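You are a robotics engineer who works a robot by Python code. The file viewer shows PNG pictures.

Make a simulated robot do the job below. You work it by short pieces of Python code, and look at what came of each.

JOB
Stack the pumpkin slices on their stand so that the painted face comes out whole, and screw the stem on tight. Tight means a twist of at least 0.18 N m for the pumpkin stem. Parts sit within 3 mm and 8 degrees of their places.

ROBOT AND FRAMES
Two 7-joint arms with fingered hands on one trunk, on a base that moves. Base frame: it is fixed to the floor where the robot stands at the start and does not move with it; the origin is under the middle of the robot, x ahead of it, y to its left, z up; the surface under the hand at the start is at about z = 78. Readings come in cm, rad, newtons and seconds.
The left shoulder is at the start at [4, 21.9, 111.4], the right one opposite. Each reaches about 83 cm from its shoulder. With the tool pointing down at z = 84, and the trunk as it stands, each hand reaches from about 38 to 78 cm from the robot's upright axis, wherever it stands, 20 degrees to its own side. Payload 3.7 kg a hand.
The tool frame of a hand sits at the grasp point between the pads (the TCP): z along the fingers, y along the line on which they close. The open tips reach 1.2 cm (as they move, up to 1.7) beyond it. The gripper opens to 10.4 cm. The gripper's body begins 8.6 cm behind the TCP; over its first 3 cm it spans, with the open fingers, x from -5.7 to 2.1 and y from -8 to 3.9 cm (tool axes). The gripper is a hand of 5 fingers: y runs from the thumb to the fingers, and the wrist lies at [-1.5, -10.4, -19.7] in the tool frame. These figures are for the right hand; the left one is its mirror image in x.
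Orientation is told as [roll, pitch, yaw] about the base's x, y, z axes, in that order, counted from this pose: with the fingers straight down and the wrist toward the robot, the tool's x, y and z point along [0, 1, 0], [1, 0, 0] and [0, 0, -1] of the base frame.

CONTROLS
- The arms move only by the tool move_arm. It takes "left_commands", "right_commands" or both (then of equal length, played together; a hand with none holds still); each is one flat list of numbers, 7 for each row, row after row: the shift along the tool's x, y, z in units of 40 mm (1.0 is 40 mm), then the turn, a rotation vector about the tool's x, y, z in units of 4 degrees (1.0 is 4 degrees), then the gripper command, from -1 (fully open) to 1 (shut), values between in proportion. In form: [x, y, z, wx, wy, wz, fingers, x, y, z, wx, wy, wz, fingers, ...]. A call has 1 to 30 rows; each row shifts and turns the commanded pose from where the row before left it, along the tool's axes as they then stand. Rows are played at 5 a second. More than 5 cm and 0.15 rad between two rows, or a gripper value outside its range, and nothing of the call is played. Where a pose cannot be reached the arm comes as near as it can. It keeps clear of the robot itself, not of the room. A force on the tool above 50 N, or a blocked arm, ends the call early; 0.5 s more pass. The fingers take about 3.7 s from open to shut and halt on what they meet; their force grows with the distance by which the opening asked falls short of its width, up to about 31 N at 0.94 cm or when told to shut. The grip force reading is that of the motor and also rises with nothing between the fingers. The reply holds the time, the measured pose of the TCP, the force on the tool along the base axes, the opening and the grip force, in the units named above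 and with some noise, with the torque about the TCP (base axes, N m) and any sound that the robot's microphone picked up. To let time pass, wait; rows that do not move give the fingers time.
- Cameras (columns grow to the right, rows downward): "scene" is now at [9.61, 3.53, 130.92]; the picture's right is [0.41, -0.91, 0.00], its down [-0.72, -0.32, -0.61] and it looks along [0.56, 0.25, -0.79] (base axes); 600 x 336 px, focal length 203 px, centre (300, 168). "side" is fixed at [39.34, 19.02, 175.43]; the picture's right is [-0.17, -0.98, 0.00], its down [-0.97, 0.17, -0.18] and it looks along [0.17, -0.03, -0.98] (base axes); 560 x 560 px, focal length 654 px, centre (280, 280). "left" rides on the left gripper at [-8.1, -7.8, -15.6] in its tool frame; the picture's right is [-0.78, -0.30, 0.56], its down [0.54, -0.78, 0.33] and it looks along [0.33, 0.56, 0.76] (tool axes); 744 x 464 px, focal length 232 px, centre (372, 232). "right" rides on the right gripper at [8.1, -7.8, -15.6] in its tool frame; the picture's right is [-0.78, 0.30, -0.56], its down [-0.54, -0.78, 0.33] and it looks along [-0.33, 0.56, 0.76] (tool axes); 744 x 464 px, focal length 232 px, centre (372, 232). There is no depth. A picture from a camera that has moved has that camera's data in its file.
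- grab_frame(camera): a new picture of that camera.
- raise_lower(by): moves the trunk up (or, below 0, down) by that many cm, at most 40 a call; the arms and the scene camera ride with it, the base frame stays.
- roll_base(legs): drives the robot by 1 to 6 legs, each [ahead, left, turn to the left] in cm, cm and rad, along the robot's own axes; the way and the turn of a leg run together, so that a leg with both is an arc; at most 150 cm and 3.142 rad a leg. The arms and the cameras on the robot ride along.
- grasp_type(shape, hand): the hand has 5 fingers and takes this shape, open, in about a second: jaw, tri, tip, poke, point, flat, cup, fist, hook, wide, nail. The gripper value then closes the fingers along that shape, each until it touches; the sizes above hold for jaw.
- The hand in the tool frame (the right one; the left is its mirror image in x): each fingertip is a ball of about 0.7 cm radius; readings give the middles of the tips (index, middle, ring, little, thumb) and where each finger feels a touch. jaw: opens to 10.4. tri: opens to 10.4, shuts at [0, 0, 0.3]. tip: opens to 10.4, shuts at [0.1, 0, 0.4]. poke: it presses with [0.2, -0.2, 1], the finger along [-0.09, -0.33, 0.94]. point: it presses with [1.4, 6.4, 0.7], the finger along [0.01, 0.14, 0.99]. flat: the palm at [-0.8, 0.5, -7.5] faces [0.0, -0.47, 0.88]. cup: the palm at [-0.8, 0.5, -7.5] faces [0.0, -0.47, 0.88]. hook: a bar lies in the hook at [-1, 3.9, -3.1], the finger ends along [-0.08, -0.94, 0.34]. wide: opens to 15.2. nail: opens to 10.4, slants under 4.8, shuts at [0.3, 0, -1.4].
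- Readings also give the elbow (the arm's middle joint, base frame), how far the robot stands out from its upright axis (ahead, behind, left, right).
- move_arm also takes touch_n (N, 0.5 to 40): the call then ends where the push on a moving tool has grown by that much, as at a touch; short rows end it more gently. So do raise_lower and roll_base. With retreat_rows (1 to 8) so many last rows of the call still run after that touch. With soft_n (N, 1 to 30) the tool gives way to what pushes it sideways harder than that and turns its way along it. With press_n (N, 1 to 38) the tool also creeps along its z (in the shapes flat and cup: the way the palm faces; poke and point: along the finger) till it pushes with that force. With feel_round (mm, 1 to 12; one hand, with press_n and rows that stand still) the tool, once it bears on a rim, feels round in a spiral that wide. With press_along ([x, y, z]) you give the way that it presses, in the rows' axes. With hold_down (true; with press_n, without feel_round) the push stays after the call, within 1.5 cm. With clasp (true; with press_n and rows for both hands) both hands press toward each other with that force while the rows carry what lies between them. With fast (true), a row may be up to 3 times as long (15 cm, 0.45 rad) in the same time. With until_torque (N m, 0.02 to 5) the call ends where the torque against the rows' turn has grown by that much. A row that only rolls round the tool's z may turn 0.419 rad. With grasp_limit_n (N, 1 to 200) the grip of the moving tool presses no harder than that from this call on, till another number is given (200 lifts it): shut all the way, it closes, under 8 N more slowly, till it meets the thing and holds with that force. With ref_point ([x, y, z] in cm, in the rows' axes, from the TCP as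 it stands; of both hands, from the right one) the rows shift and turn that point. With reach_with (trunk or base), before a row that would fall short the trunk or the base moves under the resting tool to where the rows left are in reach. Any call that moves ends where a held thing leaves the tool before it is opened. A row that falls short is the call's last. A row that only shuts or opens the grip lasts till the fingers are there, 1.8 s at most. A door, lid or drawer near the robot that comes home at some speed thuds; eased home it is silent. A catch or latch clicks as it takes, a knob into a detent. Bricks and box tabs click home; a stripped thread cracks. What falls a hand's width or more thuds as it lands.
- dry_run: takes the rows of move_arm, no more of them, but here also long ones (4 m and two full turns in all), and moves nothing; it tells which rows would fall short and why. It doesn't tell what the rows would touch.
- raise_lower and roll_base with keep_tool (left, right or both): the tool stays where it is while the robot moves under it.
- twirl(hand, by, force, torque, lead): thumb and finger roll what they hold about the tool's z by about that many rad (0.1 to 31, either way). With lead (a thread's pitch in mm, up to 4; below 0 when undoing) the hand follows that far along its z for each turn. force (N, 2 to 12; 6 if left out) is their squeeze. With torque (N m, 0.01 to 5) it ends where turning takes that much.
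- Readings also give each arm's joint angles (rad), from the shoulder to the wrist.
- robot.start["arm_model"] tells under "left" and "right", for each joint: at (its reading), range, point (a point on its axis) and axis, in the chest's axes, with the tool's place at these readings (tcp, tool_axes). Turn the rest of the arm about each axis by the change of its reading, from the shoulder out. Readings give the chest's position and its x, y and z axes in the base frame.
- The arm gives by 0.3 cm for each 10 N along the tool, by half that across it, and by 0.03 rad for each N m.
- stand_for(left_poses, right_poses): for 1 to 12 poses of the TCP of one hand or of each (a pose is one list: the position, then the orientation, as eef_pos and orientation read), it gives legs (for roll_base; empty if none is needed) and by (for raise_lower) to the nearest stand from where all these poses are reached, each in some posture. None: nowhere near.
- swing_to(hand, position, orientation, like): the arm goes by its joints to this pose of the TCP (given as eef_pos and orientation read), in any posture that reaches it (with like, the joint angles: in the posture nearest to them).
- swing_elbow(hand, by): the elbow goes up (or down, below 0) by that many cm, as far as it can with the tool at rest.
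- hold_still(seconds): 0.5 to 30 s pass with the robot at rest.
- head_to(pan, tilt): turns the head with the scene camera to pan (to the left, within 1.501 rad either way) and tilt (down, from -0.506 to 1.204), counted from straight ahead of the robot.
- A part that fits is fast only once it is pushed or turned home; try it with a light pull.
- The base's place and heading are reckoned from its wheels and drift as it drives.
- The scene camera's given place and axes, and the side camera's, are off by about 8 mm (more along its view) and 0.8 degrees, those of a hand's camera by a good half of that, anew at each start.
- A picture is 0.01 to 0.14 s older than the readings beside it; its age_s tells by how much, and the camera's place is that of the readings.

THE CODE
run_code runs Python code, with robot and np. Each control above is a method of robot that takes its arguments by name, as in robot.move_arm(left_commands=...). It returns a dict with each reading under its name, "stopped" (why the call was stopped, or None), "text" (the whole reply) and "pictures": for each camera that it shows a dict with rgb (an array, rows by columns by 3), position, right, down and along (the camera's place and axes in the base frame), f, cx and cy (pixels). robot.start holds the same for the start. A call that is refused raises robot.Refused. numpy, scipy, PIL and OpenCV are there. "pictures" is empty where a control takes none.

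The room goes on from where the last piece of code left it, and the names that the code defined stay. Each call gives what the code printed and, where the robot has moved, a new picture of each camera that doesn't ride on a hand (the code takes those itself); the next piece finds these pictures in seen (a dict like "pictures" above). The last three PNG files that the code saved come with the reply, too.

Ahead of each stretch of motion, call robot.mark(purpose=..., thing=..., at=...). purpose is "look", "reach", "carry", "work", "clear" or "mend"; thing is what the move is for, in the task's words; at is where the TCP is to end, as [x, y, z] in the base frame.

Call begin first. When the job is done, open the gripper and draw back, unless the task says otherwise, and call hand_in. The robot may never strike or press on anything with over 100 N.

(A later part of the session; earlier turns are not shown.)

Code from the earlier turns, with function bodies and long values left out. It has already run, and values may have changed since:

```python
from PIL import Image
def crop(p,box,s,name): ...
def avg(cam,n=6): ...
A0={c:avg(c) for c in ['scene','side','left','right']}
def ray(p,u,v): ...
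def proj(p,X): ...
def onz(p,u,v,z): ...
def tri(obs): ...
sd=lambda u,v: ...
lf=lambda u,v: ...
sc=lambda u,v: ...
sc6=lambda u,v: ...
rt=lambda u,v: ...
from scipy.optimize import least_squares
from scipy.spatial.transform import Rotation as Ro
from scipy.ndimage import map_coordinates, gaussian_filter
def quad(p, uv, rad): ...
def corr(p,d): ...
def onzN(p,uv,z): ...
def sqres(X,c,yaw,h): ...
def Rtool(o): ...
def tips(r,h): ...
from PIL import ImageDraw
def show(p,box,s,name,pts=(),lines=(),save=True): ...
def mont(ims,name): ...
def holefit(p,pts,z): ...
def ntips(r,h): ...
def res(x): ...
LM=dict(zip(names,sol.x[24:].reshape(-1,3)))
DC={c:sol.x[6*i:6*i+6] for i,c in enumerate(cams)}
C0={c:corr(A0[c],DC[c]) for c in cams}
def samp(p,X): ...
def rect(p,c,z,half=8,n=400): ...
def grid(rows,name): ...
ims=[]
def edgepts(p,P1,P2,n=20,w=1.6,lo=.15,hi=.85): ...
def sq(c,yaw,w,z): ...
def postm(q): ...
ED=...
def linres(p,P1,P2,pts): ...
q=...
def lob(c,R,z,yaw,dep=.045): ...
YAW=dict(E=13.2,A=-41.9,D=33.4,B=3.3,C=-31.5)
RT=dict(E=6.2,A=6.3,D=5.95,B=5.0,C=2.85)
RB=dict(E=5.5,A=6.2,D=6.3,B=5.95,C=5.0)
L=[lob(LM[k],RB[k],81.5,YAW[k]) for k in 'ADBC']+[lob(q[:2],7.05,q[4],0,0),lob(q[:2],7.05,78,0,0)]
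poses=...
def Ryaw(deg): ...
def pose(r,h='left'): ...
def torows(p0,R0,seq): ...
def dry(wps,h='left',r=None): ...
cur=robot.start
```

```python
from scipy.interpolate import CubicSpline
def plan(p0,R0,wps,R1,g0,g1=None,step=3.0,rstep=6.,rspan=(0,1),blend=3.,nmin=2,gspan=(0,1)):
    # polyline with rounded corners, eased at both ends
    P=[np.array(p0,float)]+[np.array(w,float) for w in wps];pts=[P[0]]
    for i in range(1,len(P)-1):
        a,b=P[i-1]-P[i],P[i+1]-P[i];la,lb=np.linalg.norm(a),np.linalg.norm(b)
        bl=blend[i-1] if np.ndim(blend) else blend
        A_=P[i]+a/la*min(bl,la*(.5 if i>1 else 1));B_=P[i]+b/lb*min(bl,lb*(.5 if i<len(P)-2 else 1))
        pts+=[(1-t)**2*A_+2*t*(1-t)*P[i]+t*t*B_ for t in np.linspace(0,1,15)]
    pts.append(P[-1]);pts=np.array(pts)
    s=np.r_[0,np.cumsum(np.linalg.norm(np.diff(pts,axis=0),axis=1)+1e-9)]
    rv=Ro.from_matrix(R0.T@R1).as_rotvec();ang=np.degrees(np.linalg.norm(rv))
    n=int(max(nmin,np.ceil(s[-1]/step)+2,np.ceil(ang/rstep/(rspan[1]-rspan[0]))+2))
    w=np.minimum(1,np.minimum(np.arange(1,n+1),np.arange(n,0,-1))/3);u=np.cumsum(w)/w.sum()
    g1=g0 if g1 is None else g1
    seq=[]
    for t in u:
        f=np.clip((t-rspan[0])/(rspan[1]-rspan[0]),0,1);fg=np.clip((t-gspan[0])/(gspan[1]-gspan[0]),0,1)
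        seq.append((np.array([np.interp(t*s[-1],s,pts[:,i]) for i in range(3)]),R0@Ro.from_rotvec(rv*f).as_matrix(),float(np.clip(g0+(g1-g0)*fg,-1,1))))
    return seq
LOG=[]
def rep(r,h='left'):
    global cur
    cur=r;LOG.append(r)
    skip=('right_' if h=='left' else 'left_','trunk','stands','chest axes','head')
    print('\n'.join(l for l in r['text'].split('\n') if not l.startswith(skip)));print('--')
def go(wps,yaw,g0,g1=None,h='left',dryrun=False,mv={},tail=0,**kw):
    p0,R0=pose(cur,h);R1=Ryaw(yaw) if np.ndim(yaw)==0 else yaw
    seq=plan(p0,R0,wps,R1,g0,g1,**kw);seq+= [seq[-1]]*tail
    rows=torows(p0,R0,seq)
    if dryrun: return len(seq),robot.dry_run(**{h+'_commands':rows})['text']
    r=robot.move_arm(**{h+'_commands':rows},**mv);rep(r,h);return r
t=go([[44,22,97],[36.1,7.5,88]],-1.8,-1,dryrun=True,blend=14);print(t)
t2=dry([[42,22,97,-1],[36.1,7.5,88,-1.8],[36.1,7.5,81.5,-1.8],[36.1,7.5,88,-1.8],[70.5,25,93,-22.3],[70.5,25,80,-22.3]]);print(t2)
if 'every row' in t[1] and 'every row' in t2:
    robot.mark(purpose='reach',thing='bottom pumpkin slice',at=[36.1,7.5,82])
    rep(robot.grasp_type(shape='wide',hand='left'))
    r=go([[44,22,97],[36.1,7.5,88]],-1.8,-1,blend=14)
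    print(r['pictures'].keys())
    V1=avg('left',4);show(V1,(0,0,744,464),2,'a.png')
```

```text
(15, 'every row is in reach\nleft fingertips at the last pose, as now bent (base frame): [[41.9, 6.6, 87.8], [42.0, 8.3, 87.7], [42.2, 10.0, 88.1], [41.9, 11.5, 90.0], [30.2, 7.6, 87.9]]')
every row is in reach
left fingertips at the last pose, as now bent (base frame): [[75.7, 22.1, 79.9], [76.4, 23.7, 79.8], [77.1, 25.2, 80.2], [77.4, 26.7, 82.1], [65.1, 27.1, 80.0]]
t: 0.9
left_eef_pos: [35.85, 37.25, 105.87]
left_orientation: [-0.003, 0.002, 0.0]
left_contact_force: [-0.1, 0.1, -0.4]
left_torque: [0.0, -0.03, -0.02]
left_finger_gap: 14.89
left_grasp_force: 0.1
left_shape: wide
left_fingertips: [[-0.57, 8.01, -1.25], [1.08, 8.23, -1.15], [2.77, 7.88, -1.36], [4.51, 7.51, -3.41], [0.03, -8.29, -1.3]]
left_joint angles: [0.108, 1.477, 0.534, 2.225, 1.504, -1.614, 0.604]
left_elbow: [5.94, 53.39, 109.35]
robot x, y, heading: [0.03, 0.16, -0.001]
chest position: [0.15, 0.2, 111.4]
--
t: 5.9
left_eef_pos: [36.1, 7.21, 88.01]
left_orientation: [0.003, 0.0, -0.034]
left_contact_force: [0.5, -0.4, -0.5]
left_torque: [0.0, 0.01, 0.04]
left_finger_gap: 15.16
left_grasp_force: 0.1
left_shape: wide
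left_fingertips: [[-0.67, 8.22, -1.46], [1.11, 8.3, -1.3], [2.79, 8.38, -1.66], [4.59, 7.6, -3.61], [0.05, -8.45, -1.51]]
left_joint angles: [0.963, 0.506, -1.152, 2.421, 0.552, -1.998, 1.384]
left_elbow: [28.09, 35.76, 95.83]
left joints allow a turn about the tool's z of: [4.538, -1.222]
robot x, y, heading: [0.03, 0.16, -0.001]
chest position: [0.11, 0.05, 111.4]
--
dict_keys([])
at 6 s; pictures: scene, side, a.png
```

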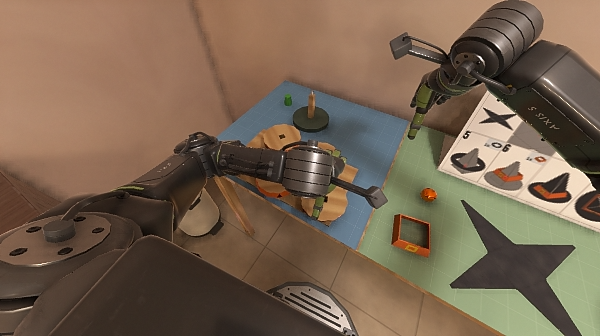

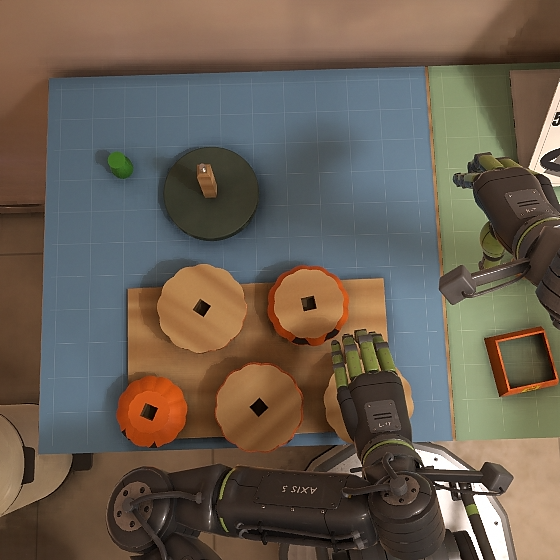

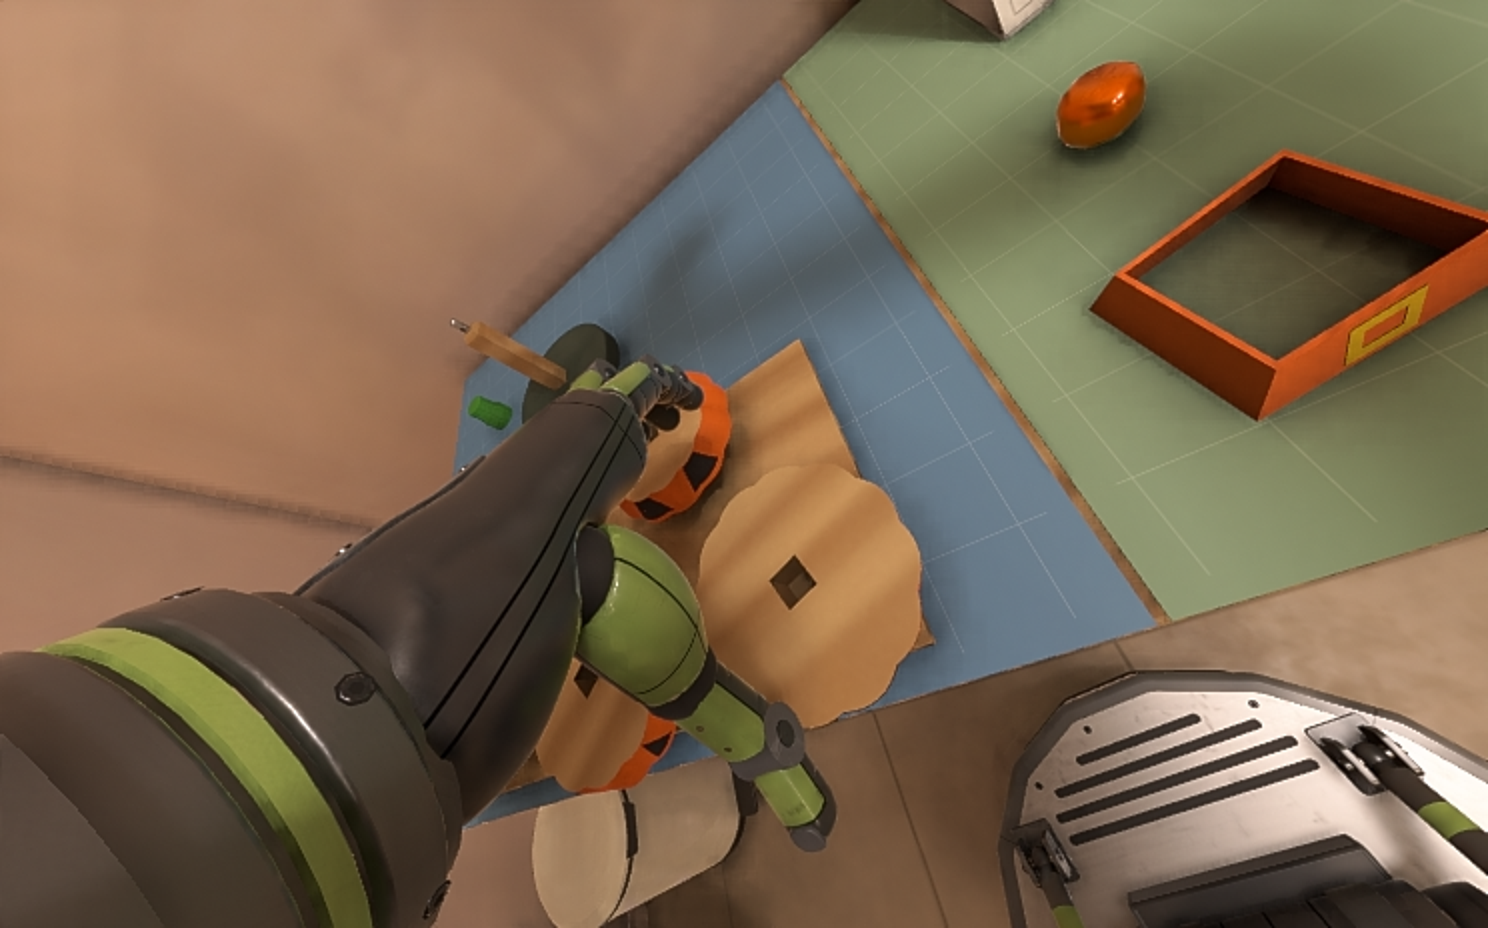

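```python
def quad2(p,X,size=1.86,yaw=0):
    # edge points of a square hole, searched along normals
    m=sq(X[:2],np.radians(yaw),size,X[2]);return np.concatenate([e for e in (edgepts(p,m[i],m[i+1],n=14,w=2.0) for i in range(4)) if len(e)])
def findhole(p,X,yaw,search=1.0):
    # coarse template search on the plane z, then edge fit
    best=None;g=np.linspace(-.75,.75,7);G=np.array([(a,b) for a in g for b in g]);g2=np.linspace(-1.2,1.2,9)
    O=np.array([(a,b) for a in g2 for b in g2 if max(abs(a),abs(b))>1.1]);red=p['rgb'][...,0].astype(float)
    def val(c,Rz,G):
        W=np.c_[c+G@Rz.T,np.full(len(G),X[2])];uv=proj(p,W);return map_coordinates(red,[uv[:,1]-.5,uv[:,0]-.5],order=1).mean()
    for dy in (-8,-4,0,4,8):
        a=np.radians(yaw+dy);Rz=np.array([[np.cos(a),-np.sin(a)],[np.sin(a),np.cos(a)]])
        for dx in np.arange(-search,search+.01,.1):
            for dz in np.arange(-search,search+.01,.1):
                c=np.array([X[0]+dx,X[1]+dz]);sc_=val(c,Rz,O)-val(c,Rz,G)
                if best is None or sc_>best[0]:best=(sc_,c,yaw+dy)
    c,y,sz=best[1],best[2],1.86
    for _ in range(3):
        pts=quad2(p,[*c,X[2]],sz,y);c,y2,sz,sdv=holefit(p,pts,X[2]);y=y+(y2-y+45)%90-45
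    return c,y,sz,sdv
c1=corr(V1,DC['left']);print(V1['position'])
print(findhole(c1,LM['E'],13.2))
mont([show(c1,(210,140,300,230),8,'',[LM['stud'],LM['stem'],LM['postbase'],LM['postbaseL'],LM['postsh'],LM['tFL']],save=False),show(c1,(360,150,450,320),6,'',[LM['bFR'],LM['E']],save=False)],'a.png')
r=robot.grab_frame(camera='left');print(r['text'])
```

```text
[ 28.24  -0.63 103.37]
(array([36.13146619,  7.81736171]), np.float64(13.493098519500371), np.float64(1.8762881127833015), np.float64(0.004571653942091712))
taken
at 6 s; pictures: a.png
```

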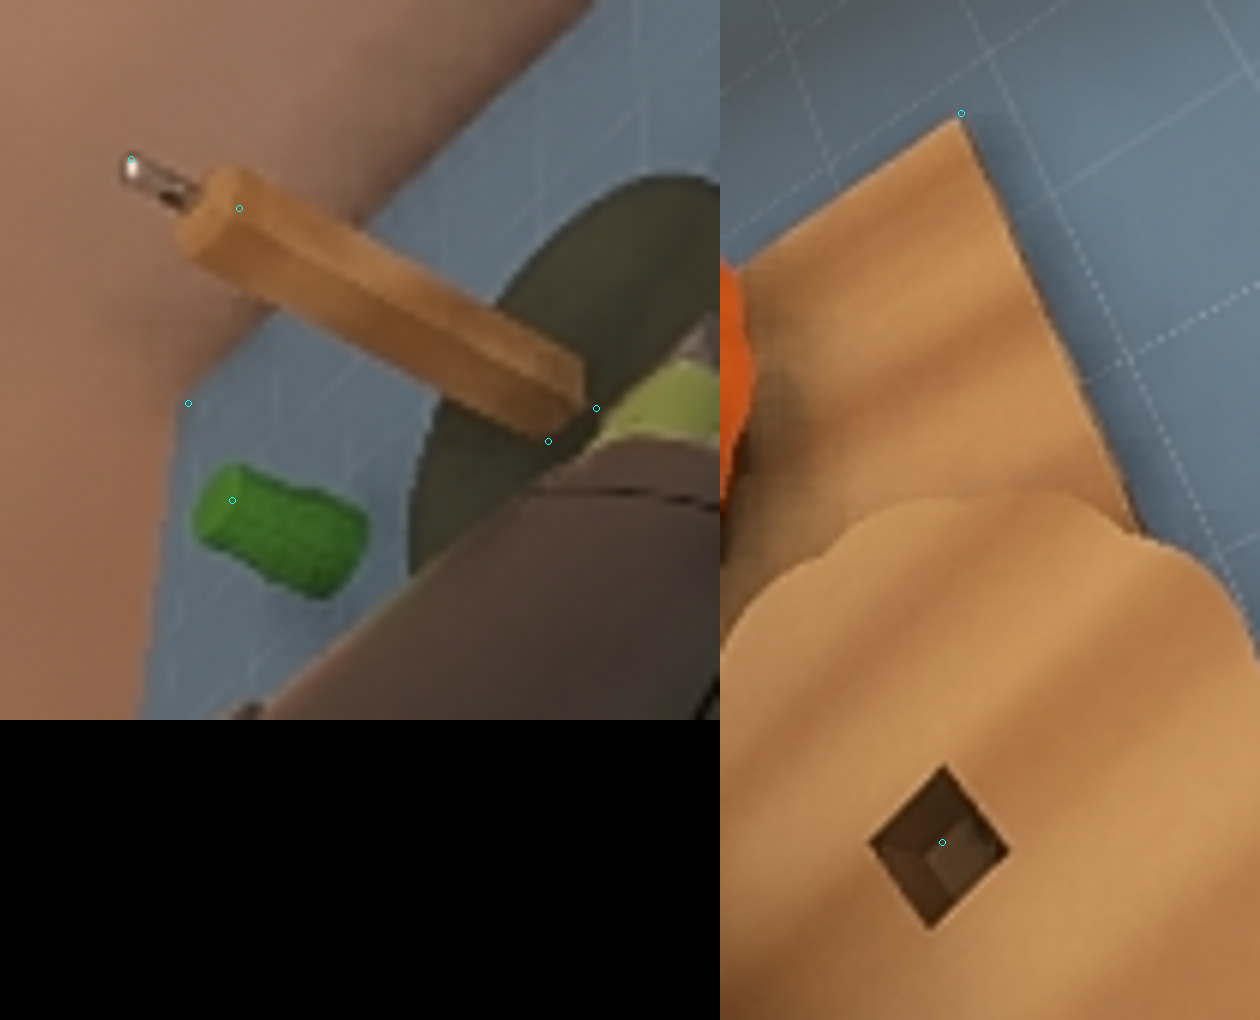

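```python
gw=lambda gap:1-2*gap/15.2
robot.mark(purpose='reach',thing='bottom pumpkin slice',at=[36.13,7.6,82.35])
r=go([[36.13,7.6,82.35]],-1.6,-1,gw(14.2),step=1.5)
def grip(g,n=3,h='left',**kw):
    r=robot.move_arm(**{h+'_commands':[0,0,0,0,0,0,g]*n},**kw);rep(r,h);return r
V2=avg('left',3);c2=corr(V2,DC['left']);print(findhole(c2,LM['E'],13.2))
if r['stopped'] is None and np.linalg.norm(np.array(r['left_eef_pos'])-[36.13,7.6,82.35])<.35:
    r=grip(gw(10.5),3,grasp_limit_n=15)
    V3=avg('left',3);c3=corr(V3,DC['left']);print(findhole(c3,LM['E'],13.2))
    show(V3,(200,120,560,464),3,'a.png')
```

```text
t: 7.6
left_eef_pos: [36.16, 7.73, 82.24]
left_orientation: [0.0, -0.003, -0.024]
left_contact_force: [-0.5, 0.0, -0.5]
left_torque: [0.0, -0.01, -0.02]
left_finger_gap: 14.22
left_grasp_force: 0.1
left_shape: wide
left_fingertips: [[-0.56, 7.64, -0.82], [1.15, 7.85, -0.87], [2.78, 7.86, -1.38], [4.44, 7.47, -3.32], [0.0, -7.84, -1.07]]
left_joint angles: [0.904, 0.592, -1.311, 2.379, 0.41, -1.824, 1.435]
left_elbow: [25.86, 38.07, 94.83]
left joints allow a turn about the tool's z of: [4.538, -1.222]
robot x, y, heading: [0.03, 0.16, -0.001]
chest position: [0.3, 0.0, 111.33]
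--
(array([36.04232635,  7.91074218]), np.float64(13.338645978273803), np.float64(1.9006729974092345), np.float64(0.0052736277685284235))
t: 9.1
left_eef_pos: [36.09, 7.81, 82.28]
left_orientation: [-0.002, -0.004, -0.024]
left_contact_force: [-2.1, 0.8, 3.4]
left_mean force: [-0.25, 0.2, 1.48]
left_torque: [0.0, -0.06, -0.01]
left_finger_gap: 11.66
left_grasp_force: 11.0
left_shape: wide
left_fingertips: [[-0.58, 6.65, -0.13], [0.99, 6.09, 0.09], [2.68, 5.81, 0.02], [4.34, 5.7, -1.92], [0.04, -6.71, -0.34]]
left_touch: [[-0.78, 5.88, -1.19], -, -, -, [0.01, -5.96, -1.2]]
left_joint angles: [0.904, 0.593, -1.311, 2.382, 0.41, -1.822, 1.435]
left_elbow: [25.78, 38.39, 94.84]
left joints allow a turn about the tool's z of: [4.538, -1.222]
robot x, y, heading: [0.03, 0.16, -0.001]
chest position: [0.09, -0.0, 111.23]
--
(array([36.06503376,  7.92303437]), np.float64(12.706636280324325), np.float64(1.894316020739141), np.float64(0.005869498897481226))
at 9 s; pictures: scene, side, a.png
```

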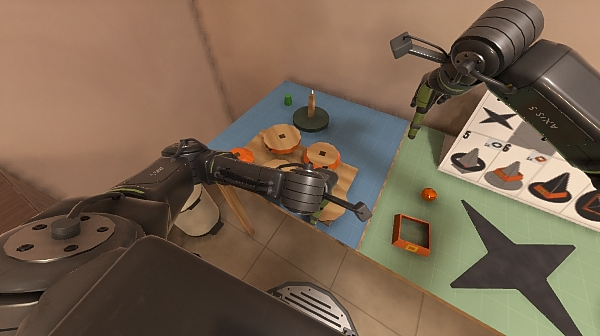

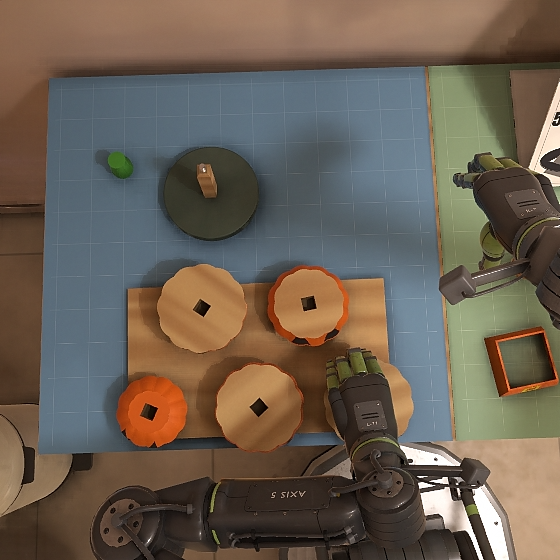

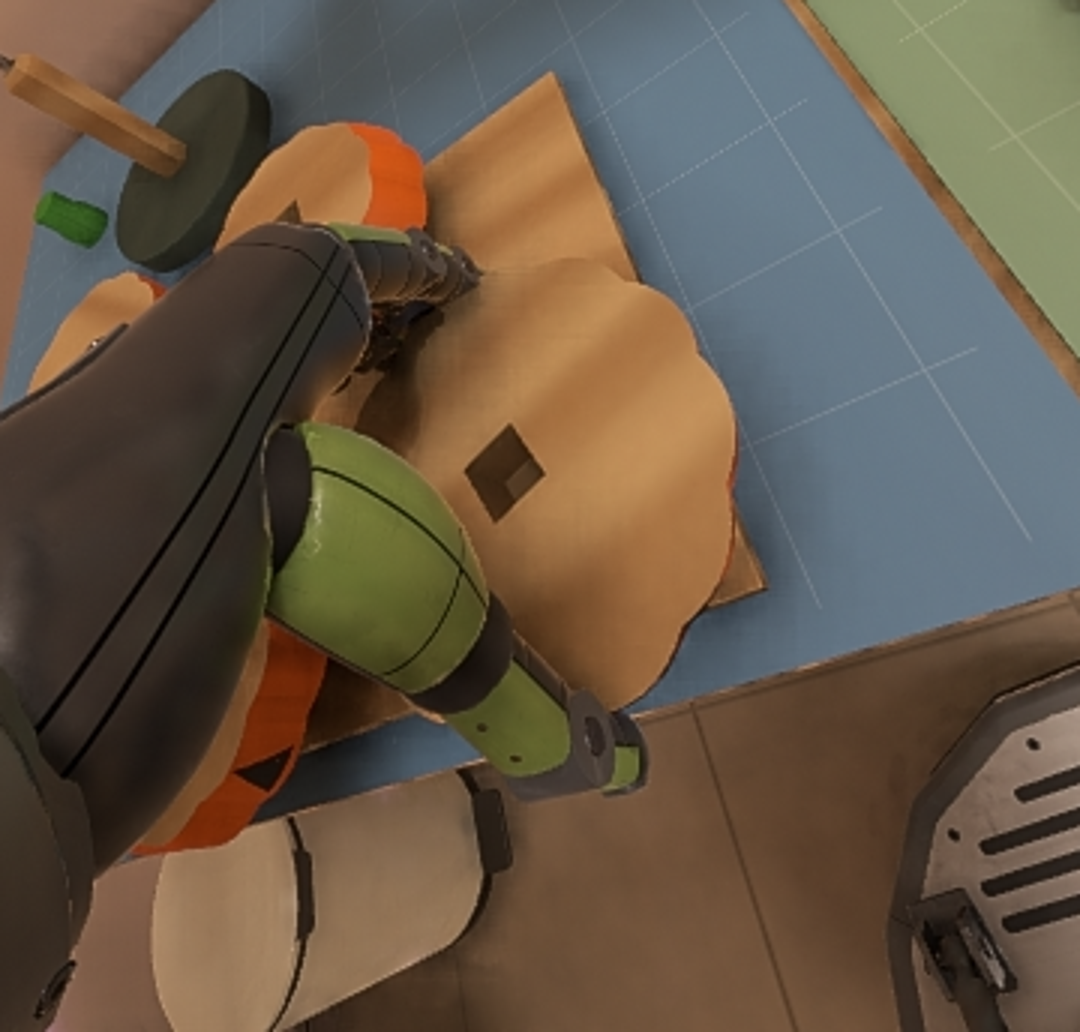

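```python
def shape(R,a,dep=.045,pw=1.):
    r=R*(1-dep*(1-abs(np.cos(6*a))**pw));return np.stack([r*np.cos(a),r*np.sin(a),0*a],-1)
def curve_edges(p,X,T,w=2.5,thr=6):
    uv=proj(p,X);t=proj(p,X+T*.01)-uv;t/=np.linalg.norm(t,axis=1)[:,None];nn=np.stack([-t[:,1],t[:,0]],1)
    s=np.arange(-w,w+.01,.1);xy=uv[:,None,:]+s[None,:,None]*nn[:,None,:]
    v=np.stack([map_coordinates(p['rgb'][...,i].astype(float),[xy[...,1]-.5,xy[...,0]-.5],order=3) for i in range(3)],-1)
    g=np.linalg.norm(np.gradient(v,axis=1),axis=2)*10;i=g.argmax(1);j=np.arange(len(i))
    H,W=p['rgb'].shape[:2]
    ok=(i>0)&(i<len(s)-1)&(g[j,i]>thr)&(uv[:,0]>4)&(uv[:,1]>4)&(uv[:,0]<W-4)&(uv[:,1]<H-4)
    return xy[j,i],nn,ok
AA=np.radians(np.array([a for a in np.arange(0,360,2.) if abs((a+15)%30-15)<=11]))
def slice_model(R,hs=1.88,dep=.045):
    X=shape(R,AA,dep);T=shape(R,AA+.001,dep)-X;T/=np.linalg.norm(T,axis=1)[:,None]
    m=sq((0,0),0,hs,0);f=np.linspace(.15,.85,12)
    H=np.concatenate([m[i]+np.outer(f,m[i+1]-m[i]) for i in range(4)]);HT=np.concatenate([np.tile((m[i+1]-m[i])/hs,(12,1)) for i in range(4)])
    return np.r_[X,H],np.r_[T,HT]
def place(q,X): return X@Ro.from_euler('zyx',[q[3],q[5],q[4]],degrees=True).as_matrix().T+q[:3]
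def woodmask(p,X):
    c=samp(p,X);return (c[:,0]>c[:,1]*1.15)&(c[:,0]>105)&(c[:,0]>c[:,2]*1.6)
def slice_edges(p,q,R,w=2.5):
    X,T=slice_model(R);Xw=place(q,X);Tw=place(q,X+T)-Xw
    e,nn,ok=curve_edges(p,Xw,Tw,w)
    inn=X.copy();n=len(AA);inn[:n]*=(R-.45)/R;inn[n:]*=1.4
    return e,nn,ok&woodmask(p,place(q,inn))
def fitslice(ps,q0,R,free=(0,1,2,3,4,5),ws=(6,4,2.5,2)):
    q=np.array(q0,float);free=list(free)
    for w in ws:
        ed=[slice_edges(p,q,R,w if p['f']==232 else min(w,2)) for p in ps];X,_=slice_model(R)
        def f(x):
            qq=q.copy();qq[free]=x
            return np.concatenate([((proj(p,place(qq,X))-e)*nn).sum(1)[ok] for p,(e,nn,ok) in zip(ps,ed)])
        s=least_squares(f,q[free],loss='cauchy',f_scale=w/6);q[free]=s.x
    print('fit',q.round(2),'n',len(s.fun),'med',np.median(abs(s.fun)).round(2))
    return q
for c in (c1,c2,c3): qE=fitslice([c],[36.1,7.85,83.5,13.2,0,0],6.2)
for k in 'EADB':
    for R in (RT[k],): fitslice([C0['side']],[*LM[k],YAW[k],0,0],R,free=(0,1,2,3))
robot.mark(purpose='carry',thing='bottom pumpkin slice',at=[70.5,25,80.8])
G=gw(10.5)
r=go([[36.1,7.8,85],[37.5,8.8,88]],-1.6,G,step=1.5)
V4=avg('left',3);c4=corr(V4,DC['left'])
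q4=fitslice([c4],[*(np.array(r['left_eef_pos'])+[0,.1,1.2]),12.7,0,0],6.2)
show(c4,(200,120,560,464),3,'a.png',lines=[place(q4,shape(6.2,np.radians(np.arange(361.))))])
```

```text
fit [ 3.615e+01  7.830e+00  8.349e+01  1.336e+01  6.000e-02 -1.400e-01] n 151 med 0.1
fit [35.99  7.86 83.63 13.32  0.17 -0.23] n 118 med 0.1
fit [ 3.603e+01  7.890e+00  8.360e+01  1.282e+01  2.700e-01 -4.000e-02] n 107 med 0.08
fit [36.13  7.68 83.5  13.25  0.    0.  ] n 177 med 0.1
fit [ 52.74  28.43  83.73 -41.63   0.     0.  ] n 180 med 0.1
fit [37.92 22.64 83.51 33.21  0.    0.  ] n 166 med 0.1
fit [51.   13.49 83.35  3.06  0.    0.  ] n 180 med 0.1
t: 10.9
left_eef_pos: [37.33, 8.79, 87.92]
left_orientation: [0.0, 0.005, -0.031]
left_contact_force: [-0.5, 0.4, -0.3]
left_torque: [0.0, 0.04, 0.01]
left_finger_gap: 11.46
left_grasp_force: 15.0
left_shape: wide
left_fingertips: [[-0.76, 6.63, -0.1], [1.01, 6.05, 0.19], [2.68, 5.81, 0.02], [4.34, 5.7, -1.92], [-0.01, -6.52, -0.28]]
left_touch: [[-0.82, 5.87, -1.12], [1.0, 5.57, -0.13], -, -, [0.02, -6.02, -1.13]]
left_joint angles: [1.073, 0.609, -1.229, 2.407, 0.642, -1.878, 1.438]
left_elbow: [28.25, 38.44, 98.81]
left joints allow a turn about the tool's z of: [4.538, -1.222]
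robot x, y, heading: [0.03, 0.16, -0.001]
chest position: [0.23, 0.1, 111.32]
--
fit [37.63  8.65 89.02 12.18  1.15 -0.37] n 109 med 0.1
at 11 s; pictures: scene, side, a.png
```

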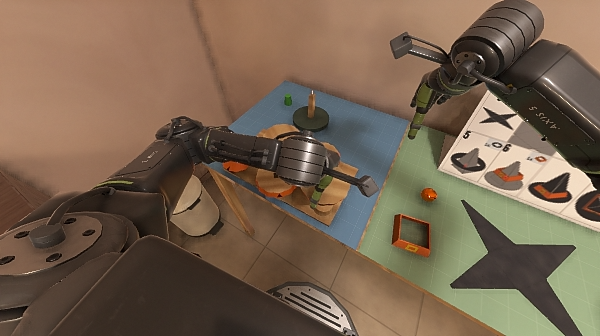

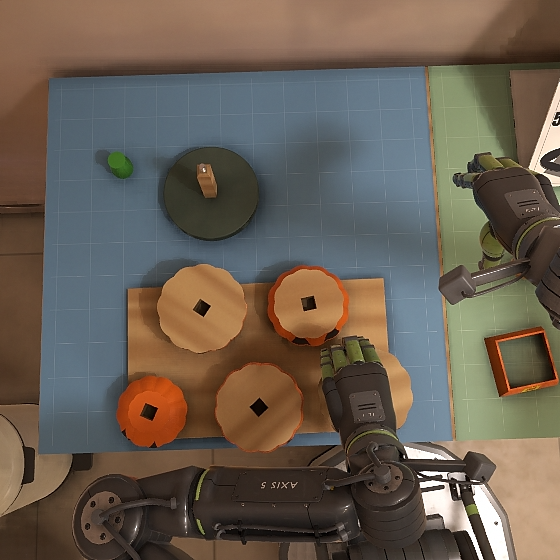

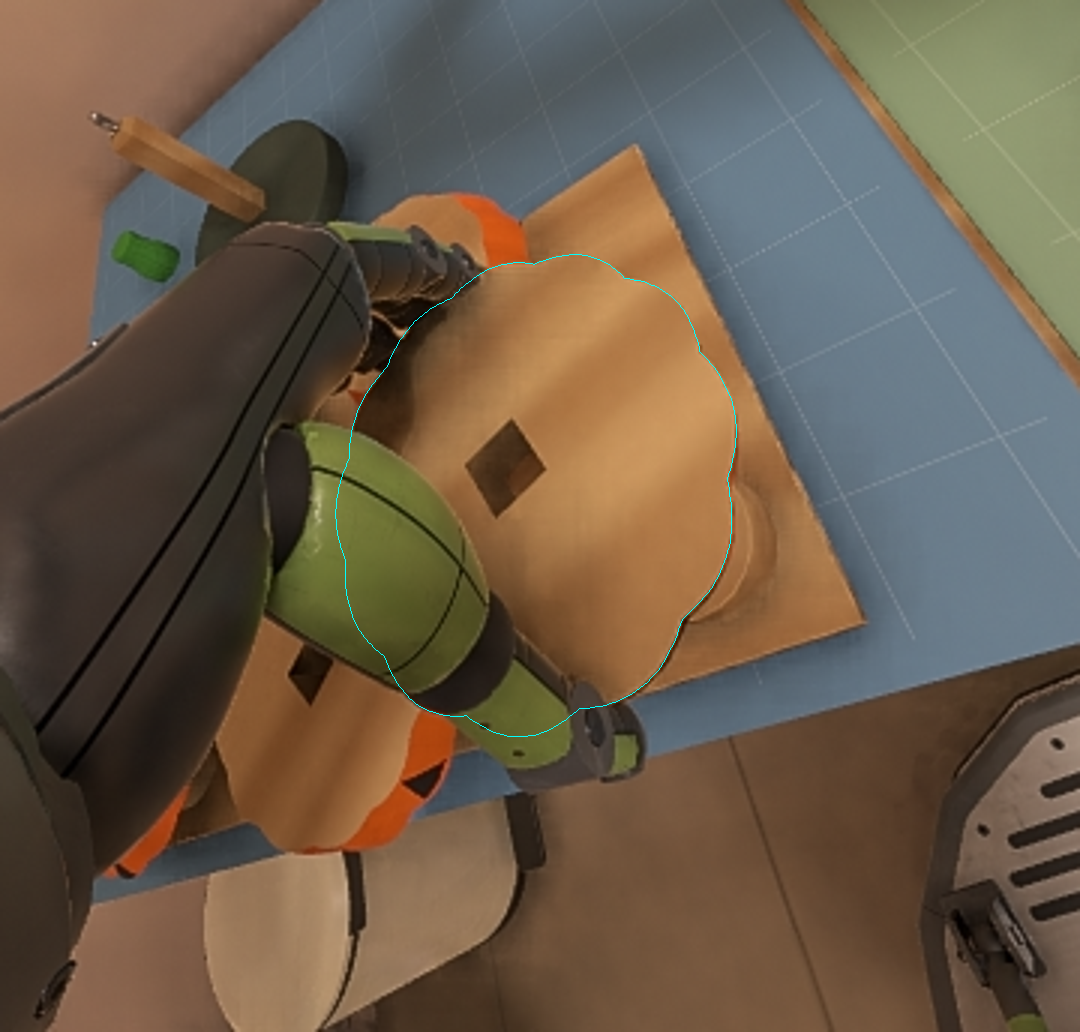

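```python
np.set_printoptions(suppress=True,linewidth=150)
def camR(p):
    R=np.stack([p['right'],p['down'],p['along']],1);U,_,Vt=np.linalg.svd(R);return U@Vt
PAIRS=[(A0['left'],robot.start),(A0['left'],LOG[0]),(V1,LOG[1]),(V2,LOG[2]),(V3,LOG[3]),(V4,LOG[4])]
def mount():
    global MT,MR
    ts=[];Rs=[]
    for v,r in PAIRS:
        p,R=pose(r);ts.append(R.T@(v['position']-p));Rs.append(R.T@camR(v))
    MT=np.mean(ts,0);MR=Ro.from_matrix(Rs).mean().as_matrix();return np.array(ts)
print(mount().round(2),MT,MR.T.round(3))
def toolof(v):
    R=camR(v)@MR.T;return v['position']-R@MT,R
def Rq(q): return Ro.from_euler('zyx',[q[3],q[5],q[4]],degrees=True).as_matrix()
def target(v,q,top,yaw,level=1.):
    p,R=toolof(v);Rs=Rq(q);Rd=Rq([0,0,0,yaw,q[4]*(1-level),q[5]*(1-level)])
    D=Rd@Rs.T;return np.array(top)+D@(p-q[:3]),D@R
POST=np.array([70.56,25.03]);PY=-7.3
pt,Rt=target(V4,q4,[*POST,94.3],PY);print(pt)
kw=dict(blend=10,step=3)
wps=[[52,20,94.5],pt]
t=go(wps,Rt,G,dryrun=True,**kw);print(t)
if 'every row' in t[1]:
    r=go(wps,Rt,G,**kw)
    V5=avg('left',3);c5=corr(V5,DC['left']);PAIRS.append((V5,r));print(toolof(V5)[0])
    q5=fitslice([c5],[*POST,94.3,PY,0,0],6.2)
    show(c5,(200,120,560,464),3,'a.png',lines=[place(q5,shape(6.2,np.radians(np.arange(361.)))),lob(POST,7.05,79.9,0,0)])
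    S5=corr(avg('scene'),DC['scene']);R5=corr(avg('right'),DC['right'])
    show(S5,(270,50,360,140),10,'b.png');show(R5,(0,0,300,200),4,'c.png')
```

```text
[[ -8.13  -7.74 -15.48]
 [ -8.16  -7.73 -15.41]
 [ -8.06  -7.59 -15.38]
 [ -7.99  -7.76 -15.65]
 [ -8.    -7.71 -15.68]
 [ -8.22  -7.6  -15.49]] [ -8.09086473  -7.68819209 -15.51690033] [[-0.776 -0.296  0.557]
 [ 0.535 -0.777  0.333]
 [ 0.334  0.556  0.761]]
[70.41694802 25.0752327  93.21054015]
(15, 'every row is in reach\nleft fingertips at the last pose, as now bent (base frame): [[76.5, 22.1, 93.5], [76.6, 23.8, 93.2], [77.0, 25.5, 93.3], [77.5, 27.1, 95.2], [64.5, 27.5, 93.6]]')
t: 15.1
left_eef_pos: [70.67, 25.42, 93.3]
left_orientation: [-0.014, 0.006, -0.366]
left_contact_force: [-0.1, -0.6, -0.5]
left_torque: [0.02, 0.02, 0.01]
left_finger_gap: 11.45
left_grasp_force: 14.4
left_shape: wide
left_fingertips: [[-0.61, 6.54, -0.1], [1.11, 5.95, 0.16], [2.68, 5.81, 0.02], [4.34, 5.7, -1.92], [-0.07, -6.59, -0.18]]
left_touch: [[-0.72, 5.95, -1.08], [1.05, 5.58, 0.05], -, -, [-0.21, -5.99, -1.11]]
left_joint angles: [1.395, 0.469, -0.97, 0.778, 1.197, -1.175, -0.169]
left_elbow: [32.69, 34.88, 107.6]
left joints allow a turn about the tool's z of: [0.349, -1.396]
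robot x, y, heading: [0.03, 0.16, -0.001]
chest position: [0.39, 0.14, 111.29]
--
[70.54772656 25.43216088 93.32924764]
fit [70.57 25.38 94.43 -6.82 -0.01  0.13] n 113 med 0.1
at 15 s; pictures: scene, side, a.png, b.png, c.png
```

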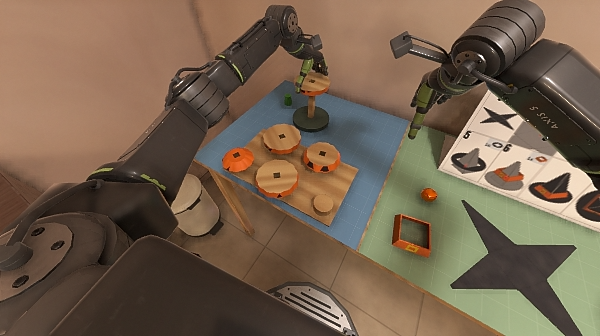

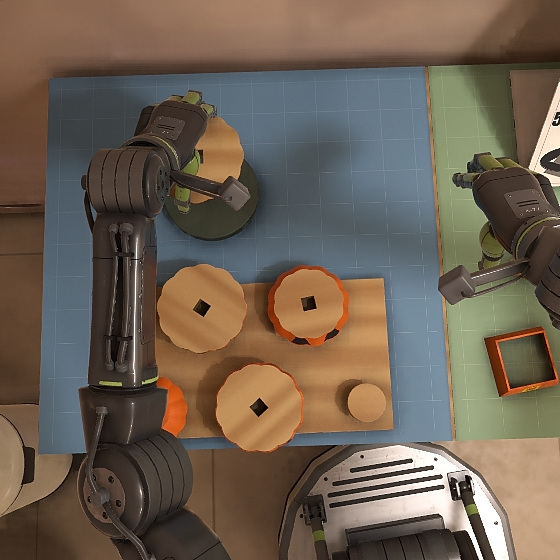

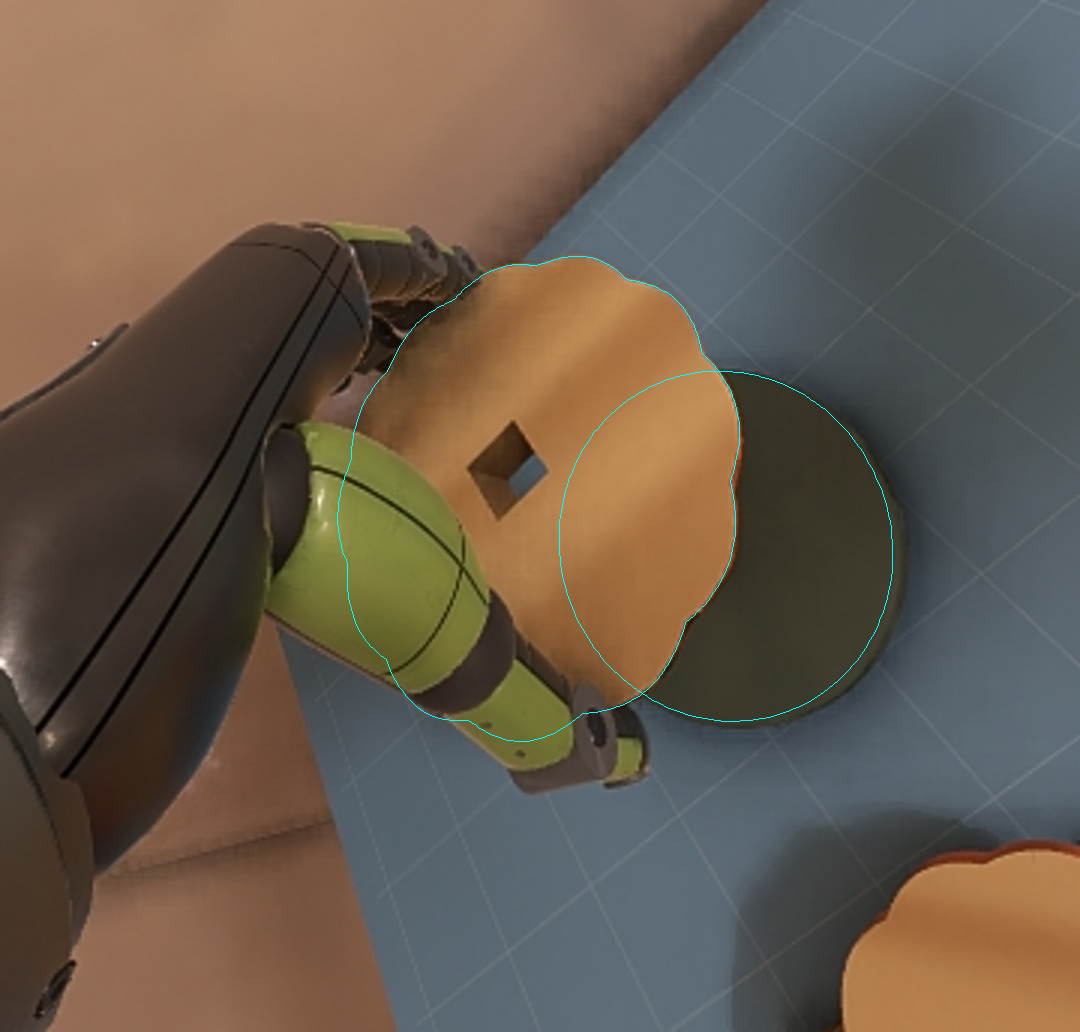

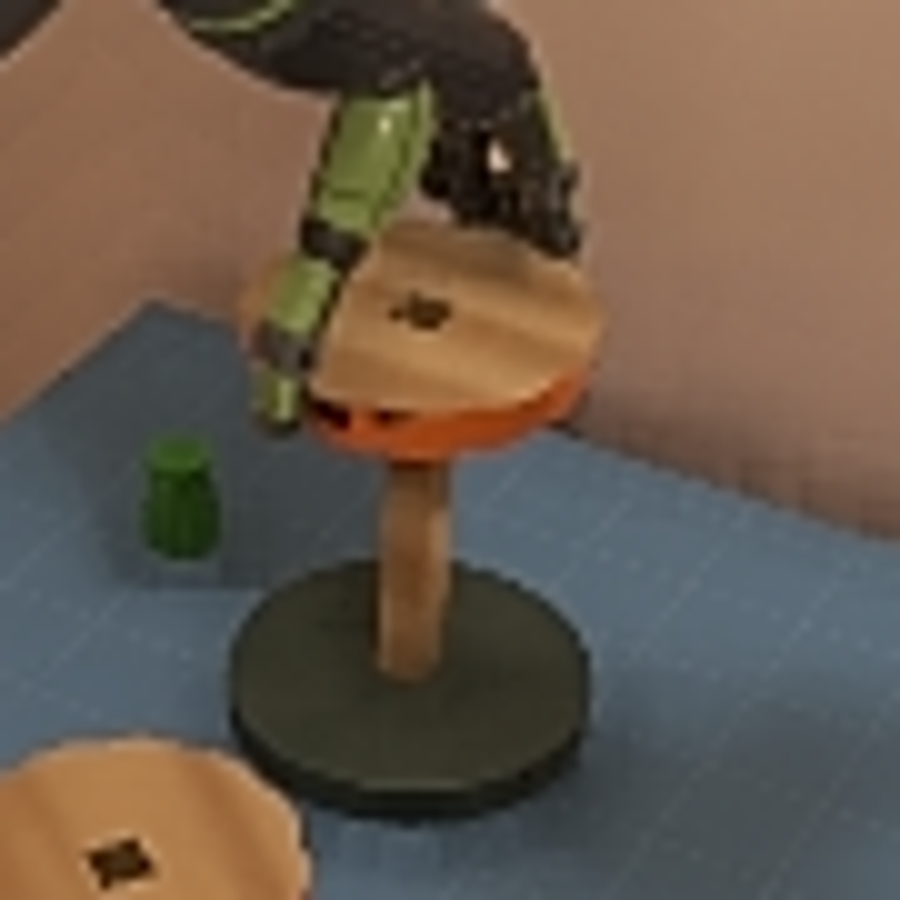

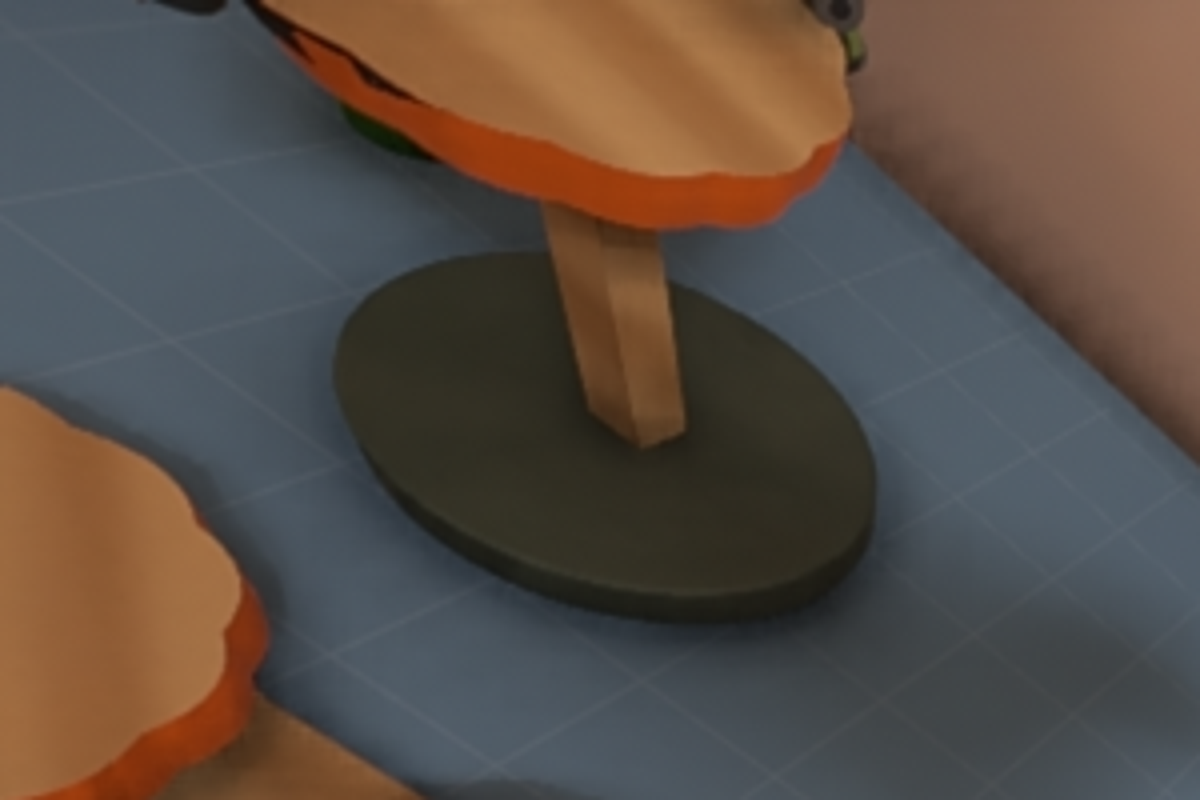

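```python
D5=corr(avg('side'),DC['side'])
fitslice([D5],q5,6.2,free=(0,1,3));fitslice([D5,R5,S5],q5,6.2,free=(0,1,2,3))
def fitdisc(p,z=79.9,R=7.05,arange=(0,360),freeR=False,w=1.5):
    a=np.radians(np.arange(*arange,2.));U=np.stack([np.cos(a),np.sin(a),0*a],-1);T=np.stack([-np.sin(a),np.cos(a),0*a],-1)
    x=np.array([*POST,R])
    for _ in range(3):
        e,nn,ok=curve_edges(p,np.array([x[0],x[1],z])+U*x[2],T,w)
        s=least_squares(lambda x:np.r_[((proj(p,np.array([x[0],x[1],z])+U*x[2])-e)*nn).sum(1)[ok],(x[2]-R)*(0 if freeR else 1000)],x,loss='soft_l1',f_scale=.2);x=s.x
    print('disc',x.round(2),ok.sum(),np.median(abs(s.fun)).round(2))
def fitstand(p,rng=(0,360),R=7.03,zb=78.0,zt=79.9,freeR=False):
    a=np.radians(np.arange(*rng,2.));U=np.stack([np.cos(a),np.sin(a),0*a],-1);T=np.stack([-np.sin(a),np.cos(a),0*a],-1)
    x=np.array([*POST,R]);z=np.where(U[:,:2]@(p['position'][:2]-POST)>R,zb,zt)
    M=lambda x:np.c_[x[:2]+U[:,:2]*x[2],z]
    for _ in range(3):
        e,nn,ok=curve_edges(p,M(x),T,2)
        s=least_squares(lambda x:np.r_[((proj(p,M(x))-e)*nn).sum(1)[ok],(x[2]-R)*(0 if freeR else 1000)],x,loss='soft_l1',f_scale=.2);x=s.x
    print('stand',x.round(2),ok.sum(),np.median(abs(s.fun)).round(2));return x[:2]
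fitstand(C0['side'],freeR=True);fitstand(C0['right'],freeR=True);fitstand(C0['left'],freeR=True)
fitstand(R5);fitstand(S5);fitstand(c5,(130,300));fitstand(c5,(130,300),freeR=True)
for k in 'AB': fitslice([c5],[*LM[k],YAW[k],0,0],RT[k],free=(0,1,3))
```

```text
fit [70.72 25.39 94.43 -6.9  -0.01  0.13] n 68 med 0.1
fit [70.77 25.39 94.35 -7.05 -0.01  0.13] n 268 med 0.1
stand [70.54 24.99  7.17] 173 0.2
stand [70.49 24.93  7.14] 167 0.11
stand [70.55 25.03  7.15] 175 0.19
stand [70.42 24.99  7.03] 169 0.6
stand [70.48 25.03  7.03] 174 0.2
stand [70.41 24.85  7.03] 60 0.51
stand [70.54 25.11  7.26] 75 0.52
fit [ 52.61  28.41  83.49 -41.57   0.     0.  ] n 45 med 0.09
fit [50.83 13.44 83.55  3.21  0.    0.  ] n 47 med 0.1
at 15 s; pictures: none, as the robot has not moved
```

```python
POST=np.array([70.43,24.99])
def rel(d,g,n=3,dR=None,h='left',tail=0,**kw):
    p,R=pose(cur,h);D=np.array(d,float)
    if D.ndim==1: D=np.outer(np.arange(1,n+1)/n,D)
    n=len(D);rv=np.zeros(3) if dR is None else Ro.from_matrix(dR).as_rotvec()
    seq=[(p+D[i],Ro.from_rotvec(rv*(i+1)/n).as_matrix()@R,g) for i in range(n)];seq+=[seq[-1]]*tail
    r=robot.move_arm(**{h+'_commands':torows(p,R,seq)},**kw);rep(r,h);return r
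def look(q0,R,name='a.png',**kw):
    global V,c
    V=avg('left',3);c=corr(V,DC['left']);q=fitslice([c],q0,R,**kw);print('tool',toolof(V)[0].round(2))
    show(c,(240,160,540,420),3,name,lines=[place(q,shape(R,np.radians(np.arange(361.))))]);return q
r=rel([[-.1,-.27,-.4],[-.15,-.39,-1.2],[-.15,-.39,-2.2]],G,touch_n=5)
q6=look([*POST,92.2,-7,0,0],6.2)
```

```text
t: 16.5
left_eef_pos: [70.44, 24.89, 91.08]
left_orientation: [-0.015, 0.006, -0.366]
left_contact_force: [-0.7, 0.2, -1.0]
left_torque: [-0.01, 0.03, -0.03]
left_finger_gap: 11.45
left_grasp_force: 15.1
left_shape: wide
left_fingertips: [[-0.61, 6.54, -0.1], [1.11, 5.95, 0.16], [2.68, 5.81, 0.02], [4.34, 5.7, -1.92], [-0.07, -6.59, -0.18]]
left_touch: [[-0.69, 5.92, -1.18], [0.98, 5.54, -0.04], -, -, [-0.13, -6.03, -1.13]]
left_joint angles: [1.349, 0.473, -0.97, 0.808, 1.183, -1.141, -0.15]
left_elbow: [32.14, 34.72, 105.95]
left joints allow a turn about the tool's z of: [0.349, -1.396]
robot x, y, heading: [0.03, 0.16, -0.001]
chest position: [0.39, 0.15, 111.29]
--
fit [70.4  24.91 92.24 -6.79 -0.08  0.2 ] n 113 med 0.1
tool [70.38 24.96 91.13]
at 17 s; pictures: scene, side, a.png
```

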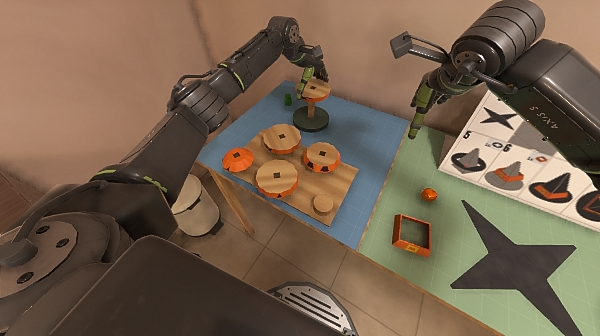

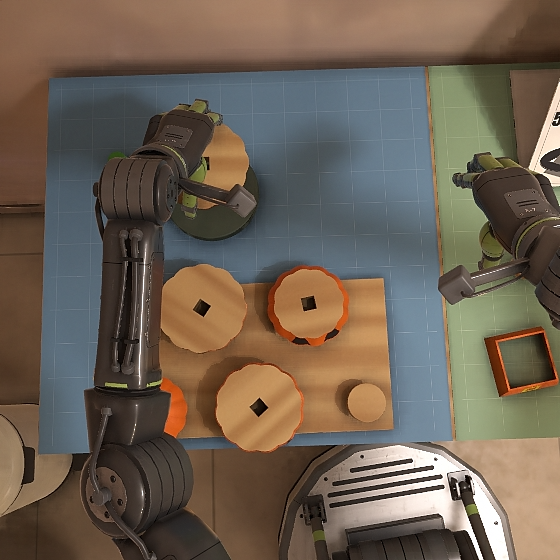

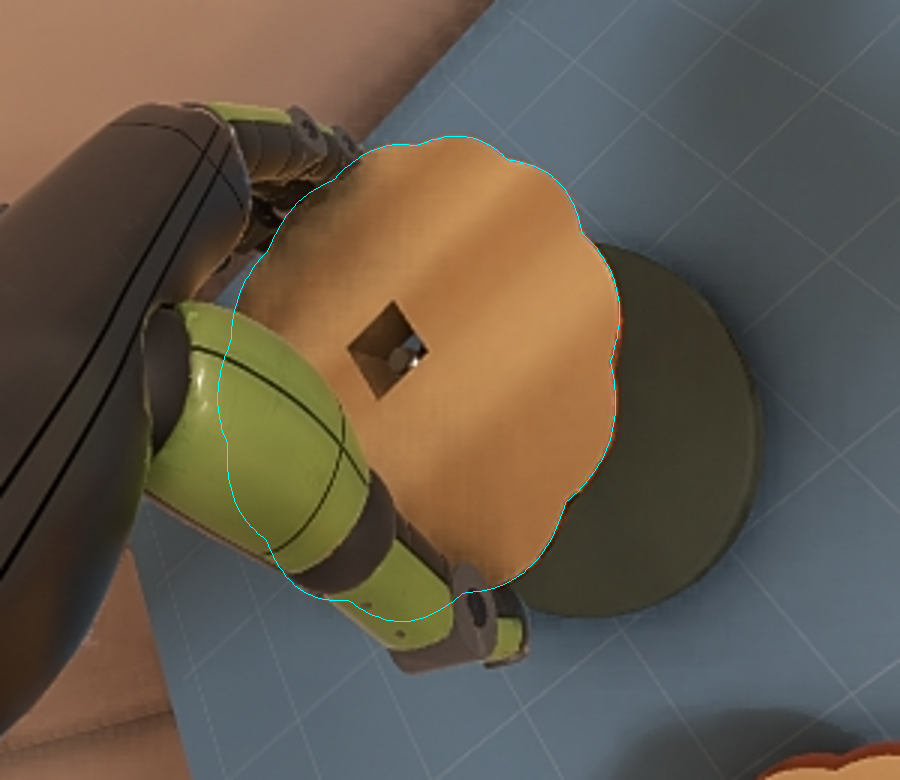

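```python
print(onz(c,240+398/3,160+356/3,91.4))
dz=np.array([.4,.8,1.2,1.8,2.6,3.6,4.6,5.6,6.6,7.6,8.6,9.4,9.9,10.2,10.4])
D=np.stack([0*dz+.02,0*dz+.06,-dz],1)
p,R=pose(cur);print(robot.dry_run(left_commands=torows(p,R,[(p+d,R,G) for d in D]))['text'])
r=rel(D,G,touch_n=5)
q7=look([*POST,r['left_eef_pos'][2]+1.12,-7,0,0],6.2)
```

```text
[70.52748003 25.02859803 91.4       ]
every row is in reach
left fingertips at the last pose, as now bent (base frame): [[76.3, 21.7, 80.9], [76.4, 23.6, 80.6], [76.8, 25.1, 80.7], [77.3, 26.7, 82.6], [64.3, 27.0, 81.0]]
t: 18.0
left_eef_pos: [70.39, 24.82, 90.05]
left_orientation: [-0.015, 0.006, -0.366]
left_contact_force: [0.2, 1.5, -1.2]
left_torque: [0.02, -0.01, -0.06]
left_finger_gap: 11.45
left_grasp_force: 14.8
left_shape: wide
left_fingertips: [[-0.61, 6.54, -0.1], [1.11, 6.09, 0.33], [2.68, 5.81, 0.02], [4.34, 5.7, -1.92], [0.06, -6.61, -0.23]]
left_touch: [[-0.74, 5.92, -1.04], [1.04, 5.48, -0.14], -, -, [0.0, -5.9, -1.11]]
left_joint angles: [1.333, 0.471, -0.967, 0.812, 1.176, -1.129, -0.15]
left_elbow: [32.47, 34.93, 105.39]
left joints allow a turn about the tool's z of: [0.349, -1.396]
robot x, y, heading: [0.03, 0.16, -0.001]
chest position: [0.4, 0.18, 111.29]
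stopped in row 5 (left hand): the force on the tool changed by as much as was asked; the commanded pose now lies on the row's line, as far along as the tool got
--
fit [70.36 24.8  91.45 -7.14  3.71 -1.54] n 109 med 0.1
tool [70.33 24.8  90.34]
at 18 s; pictures: scene, side, a.png
```

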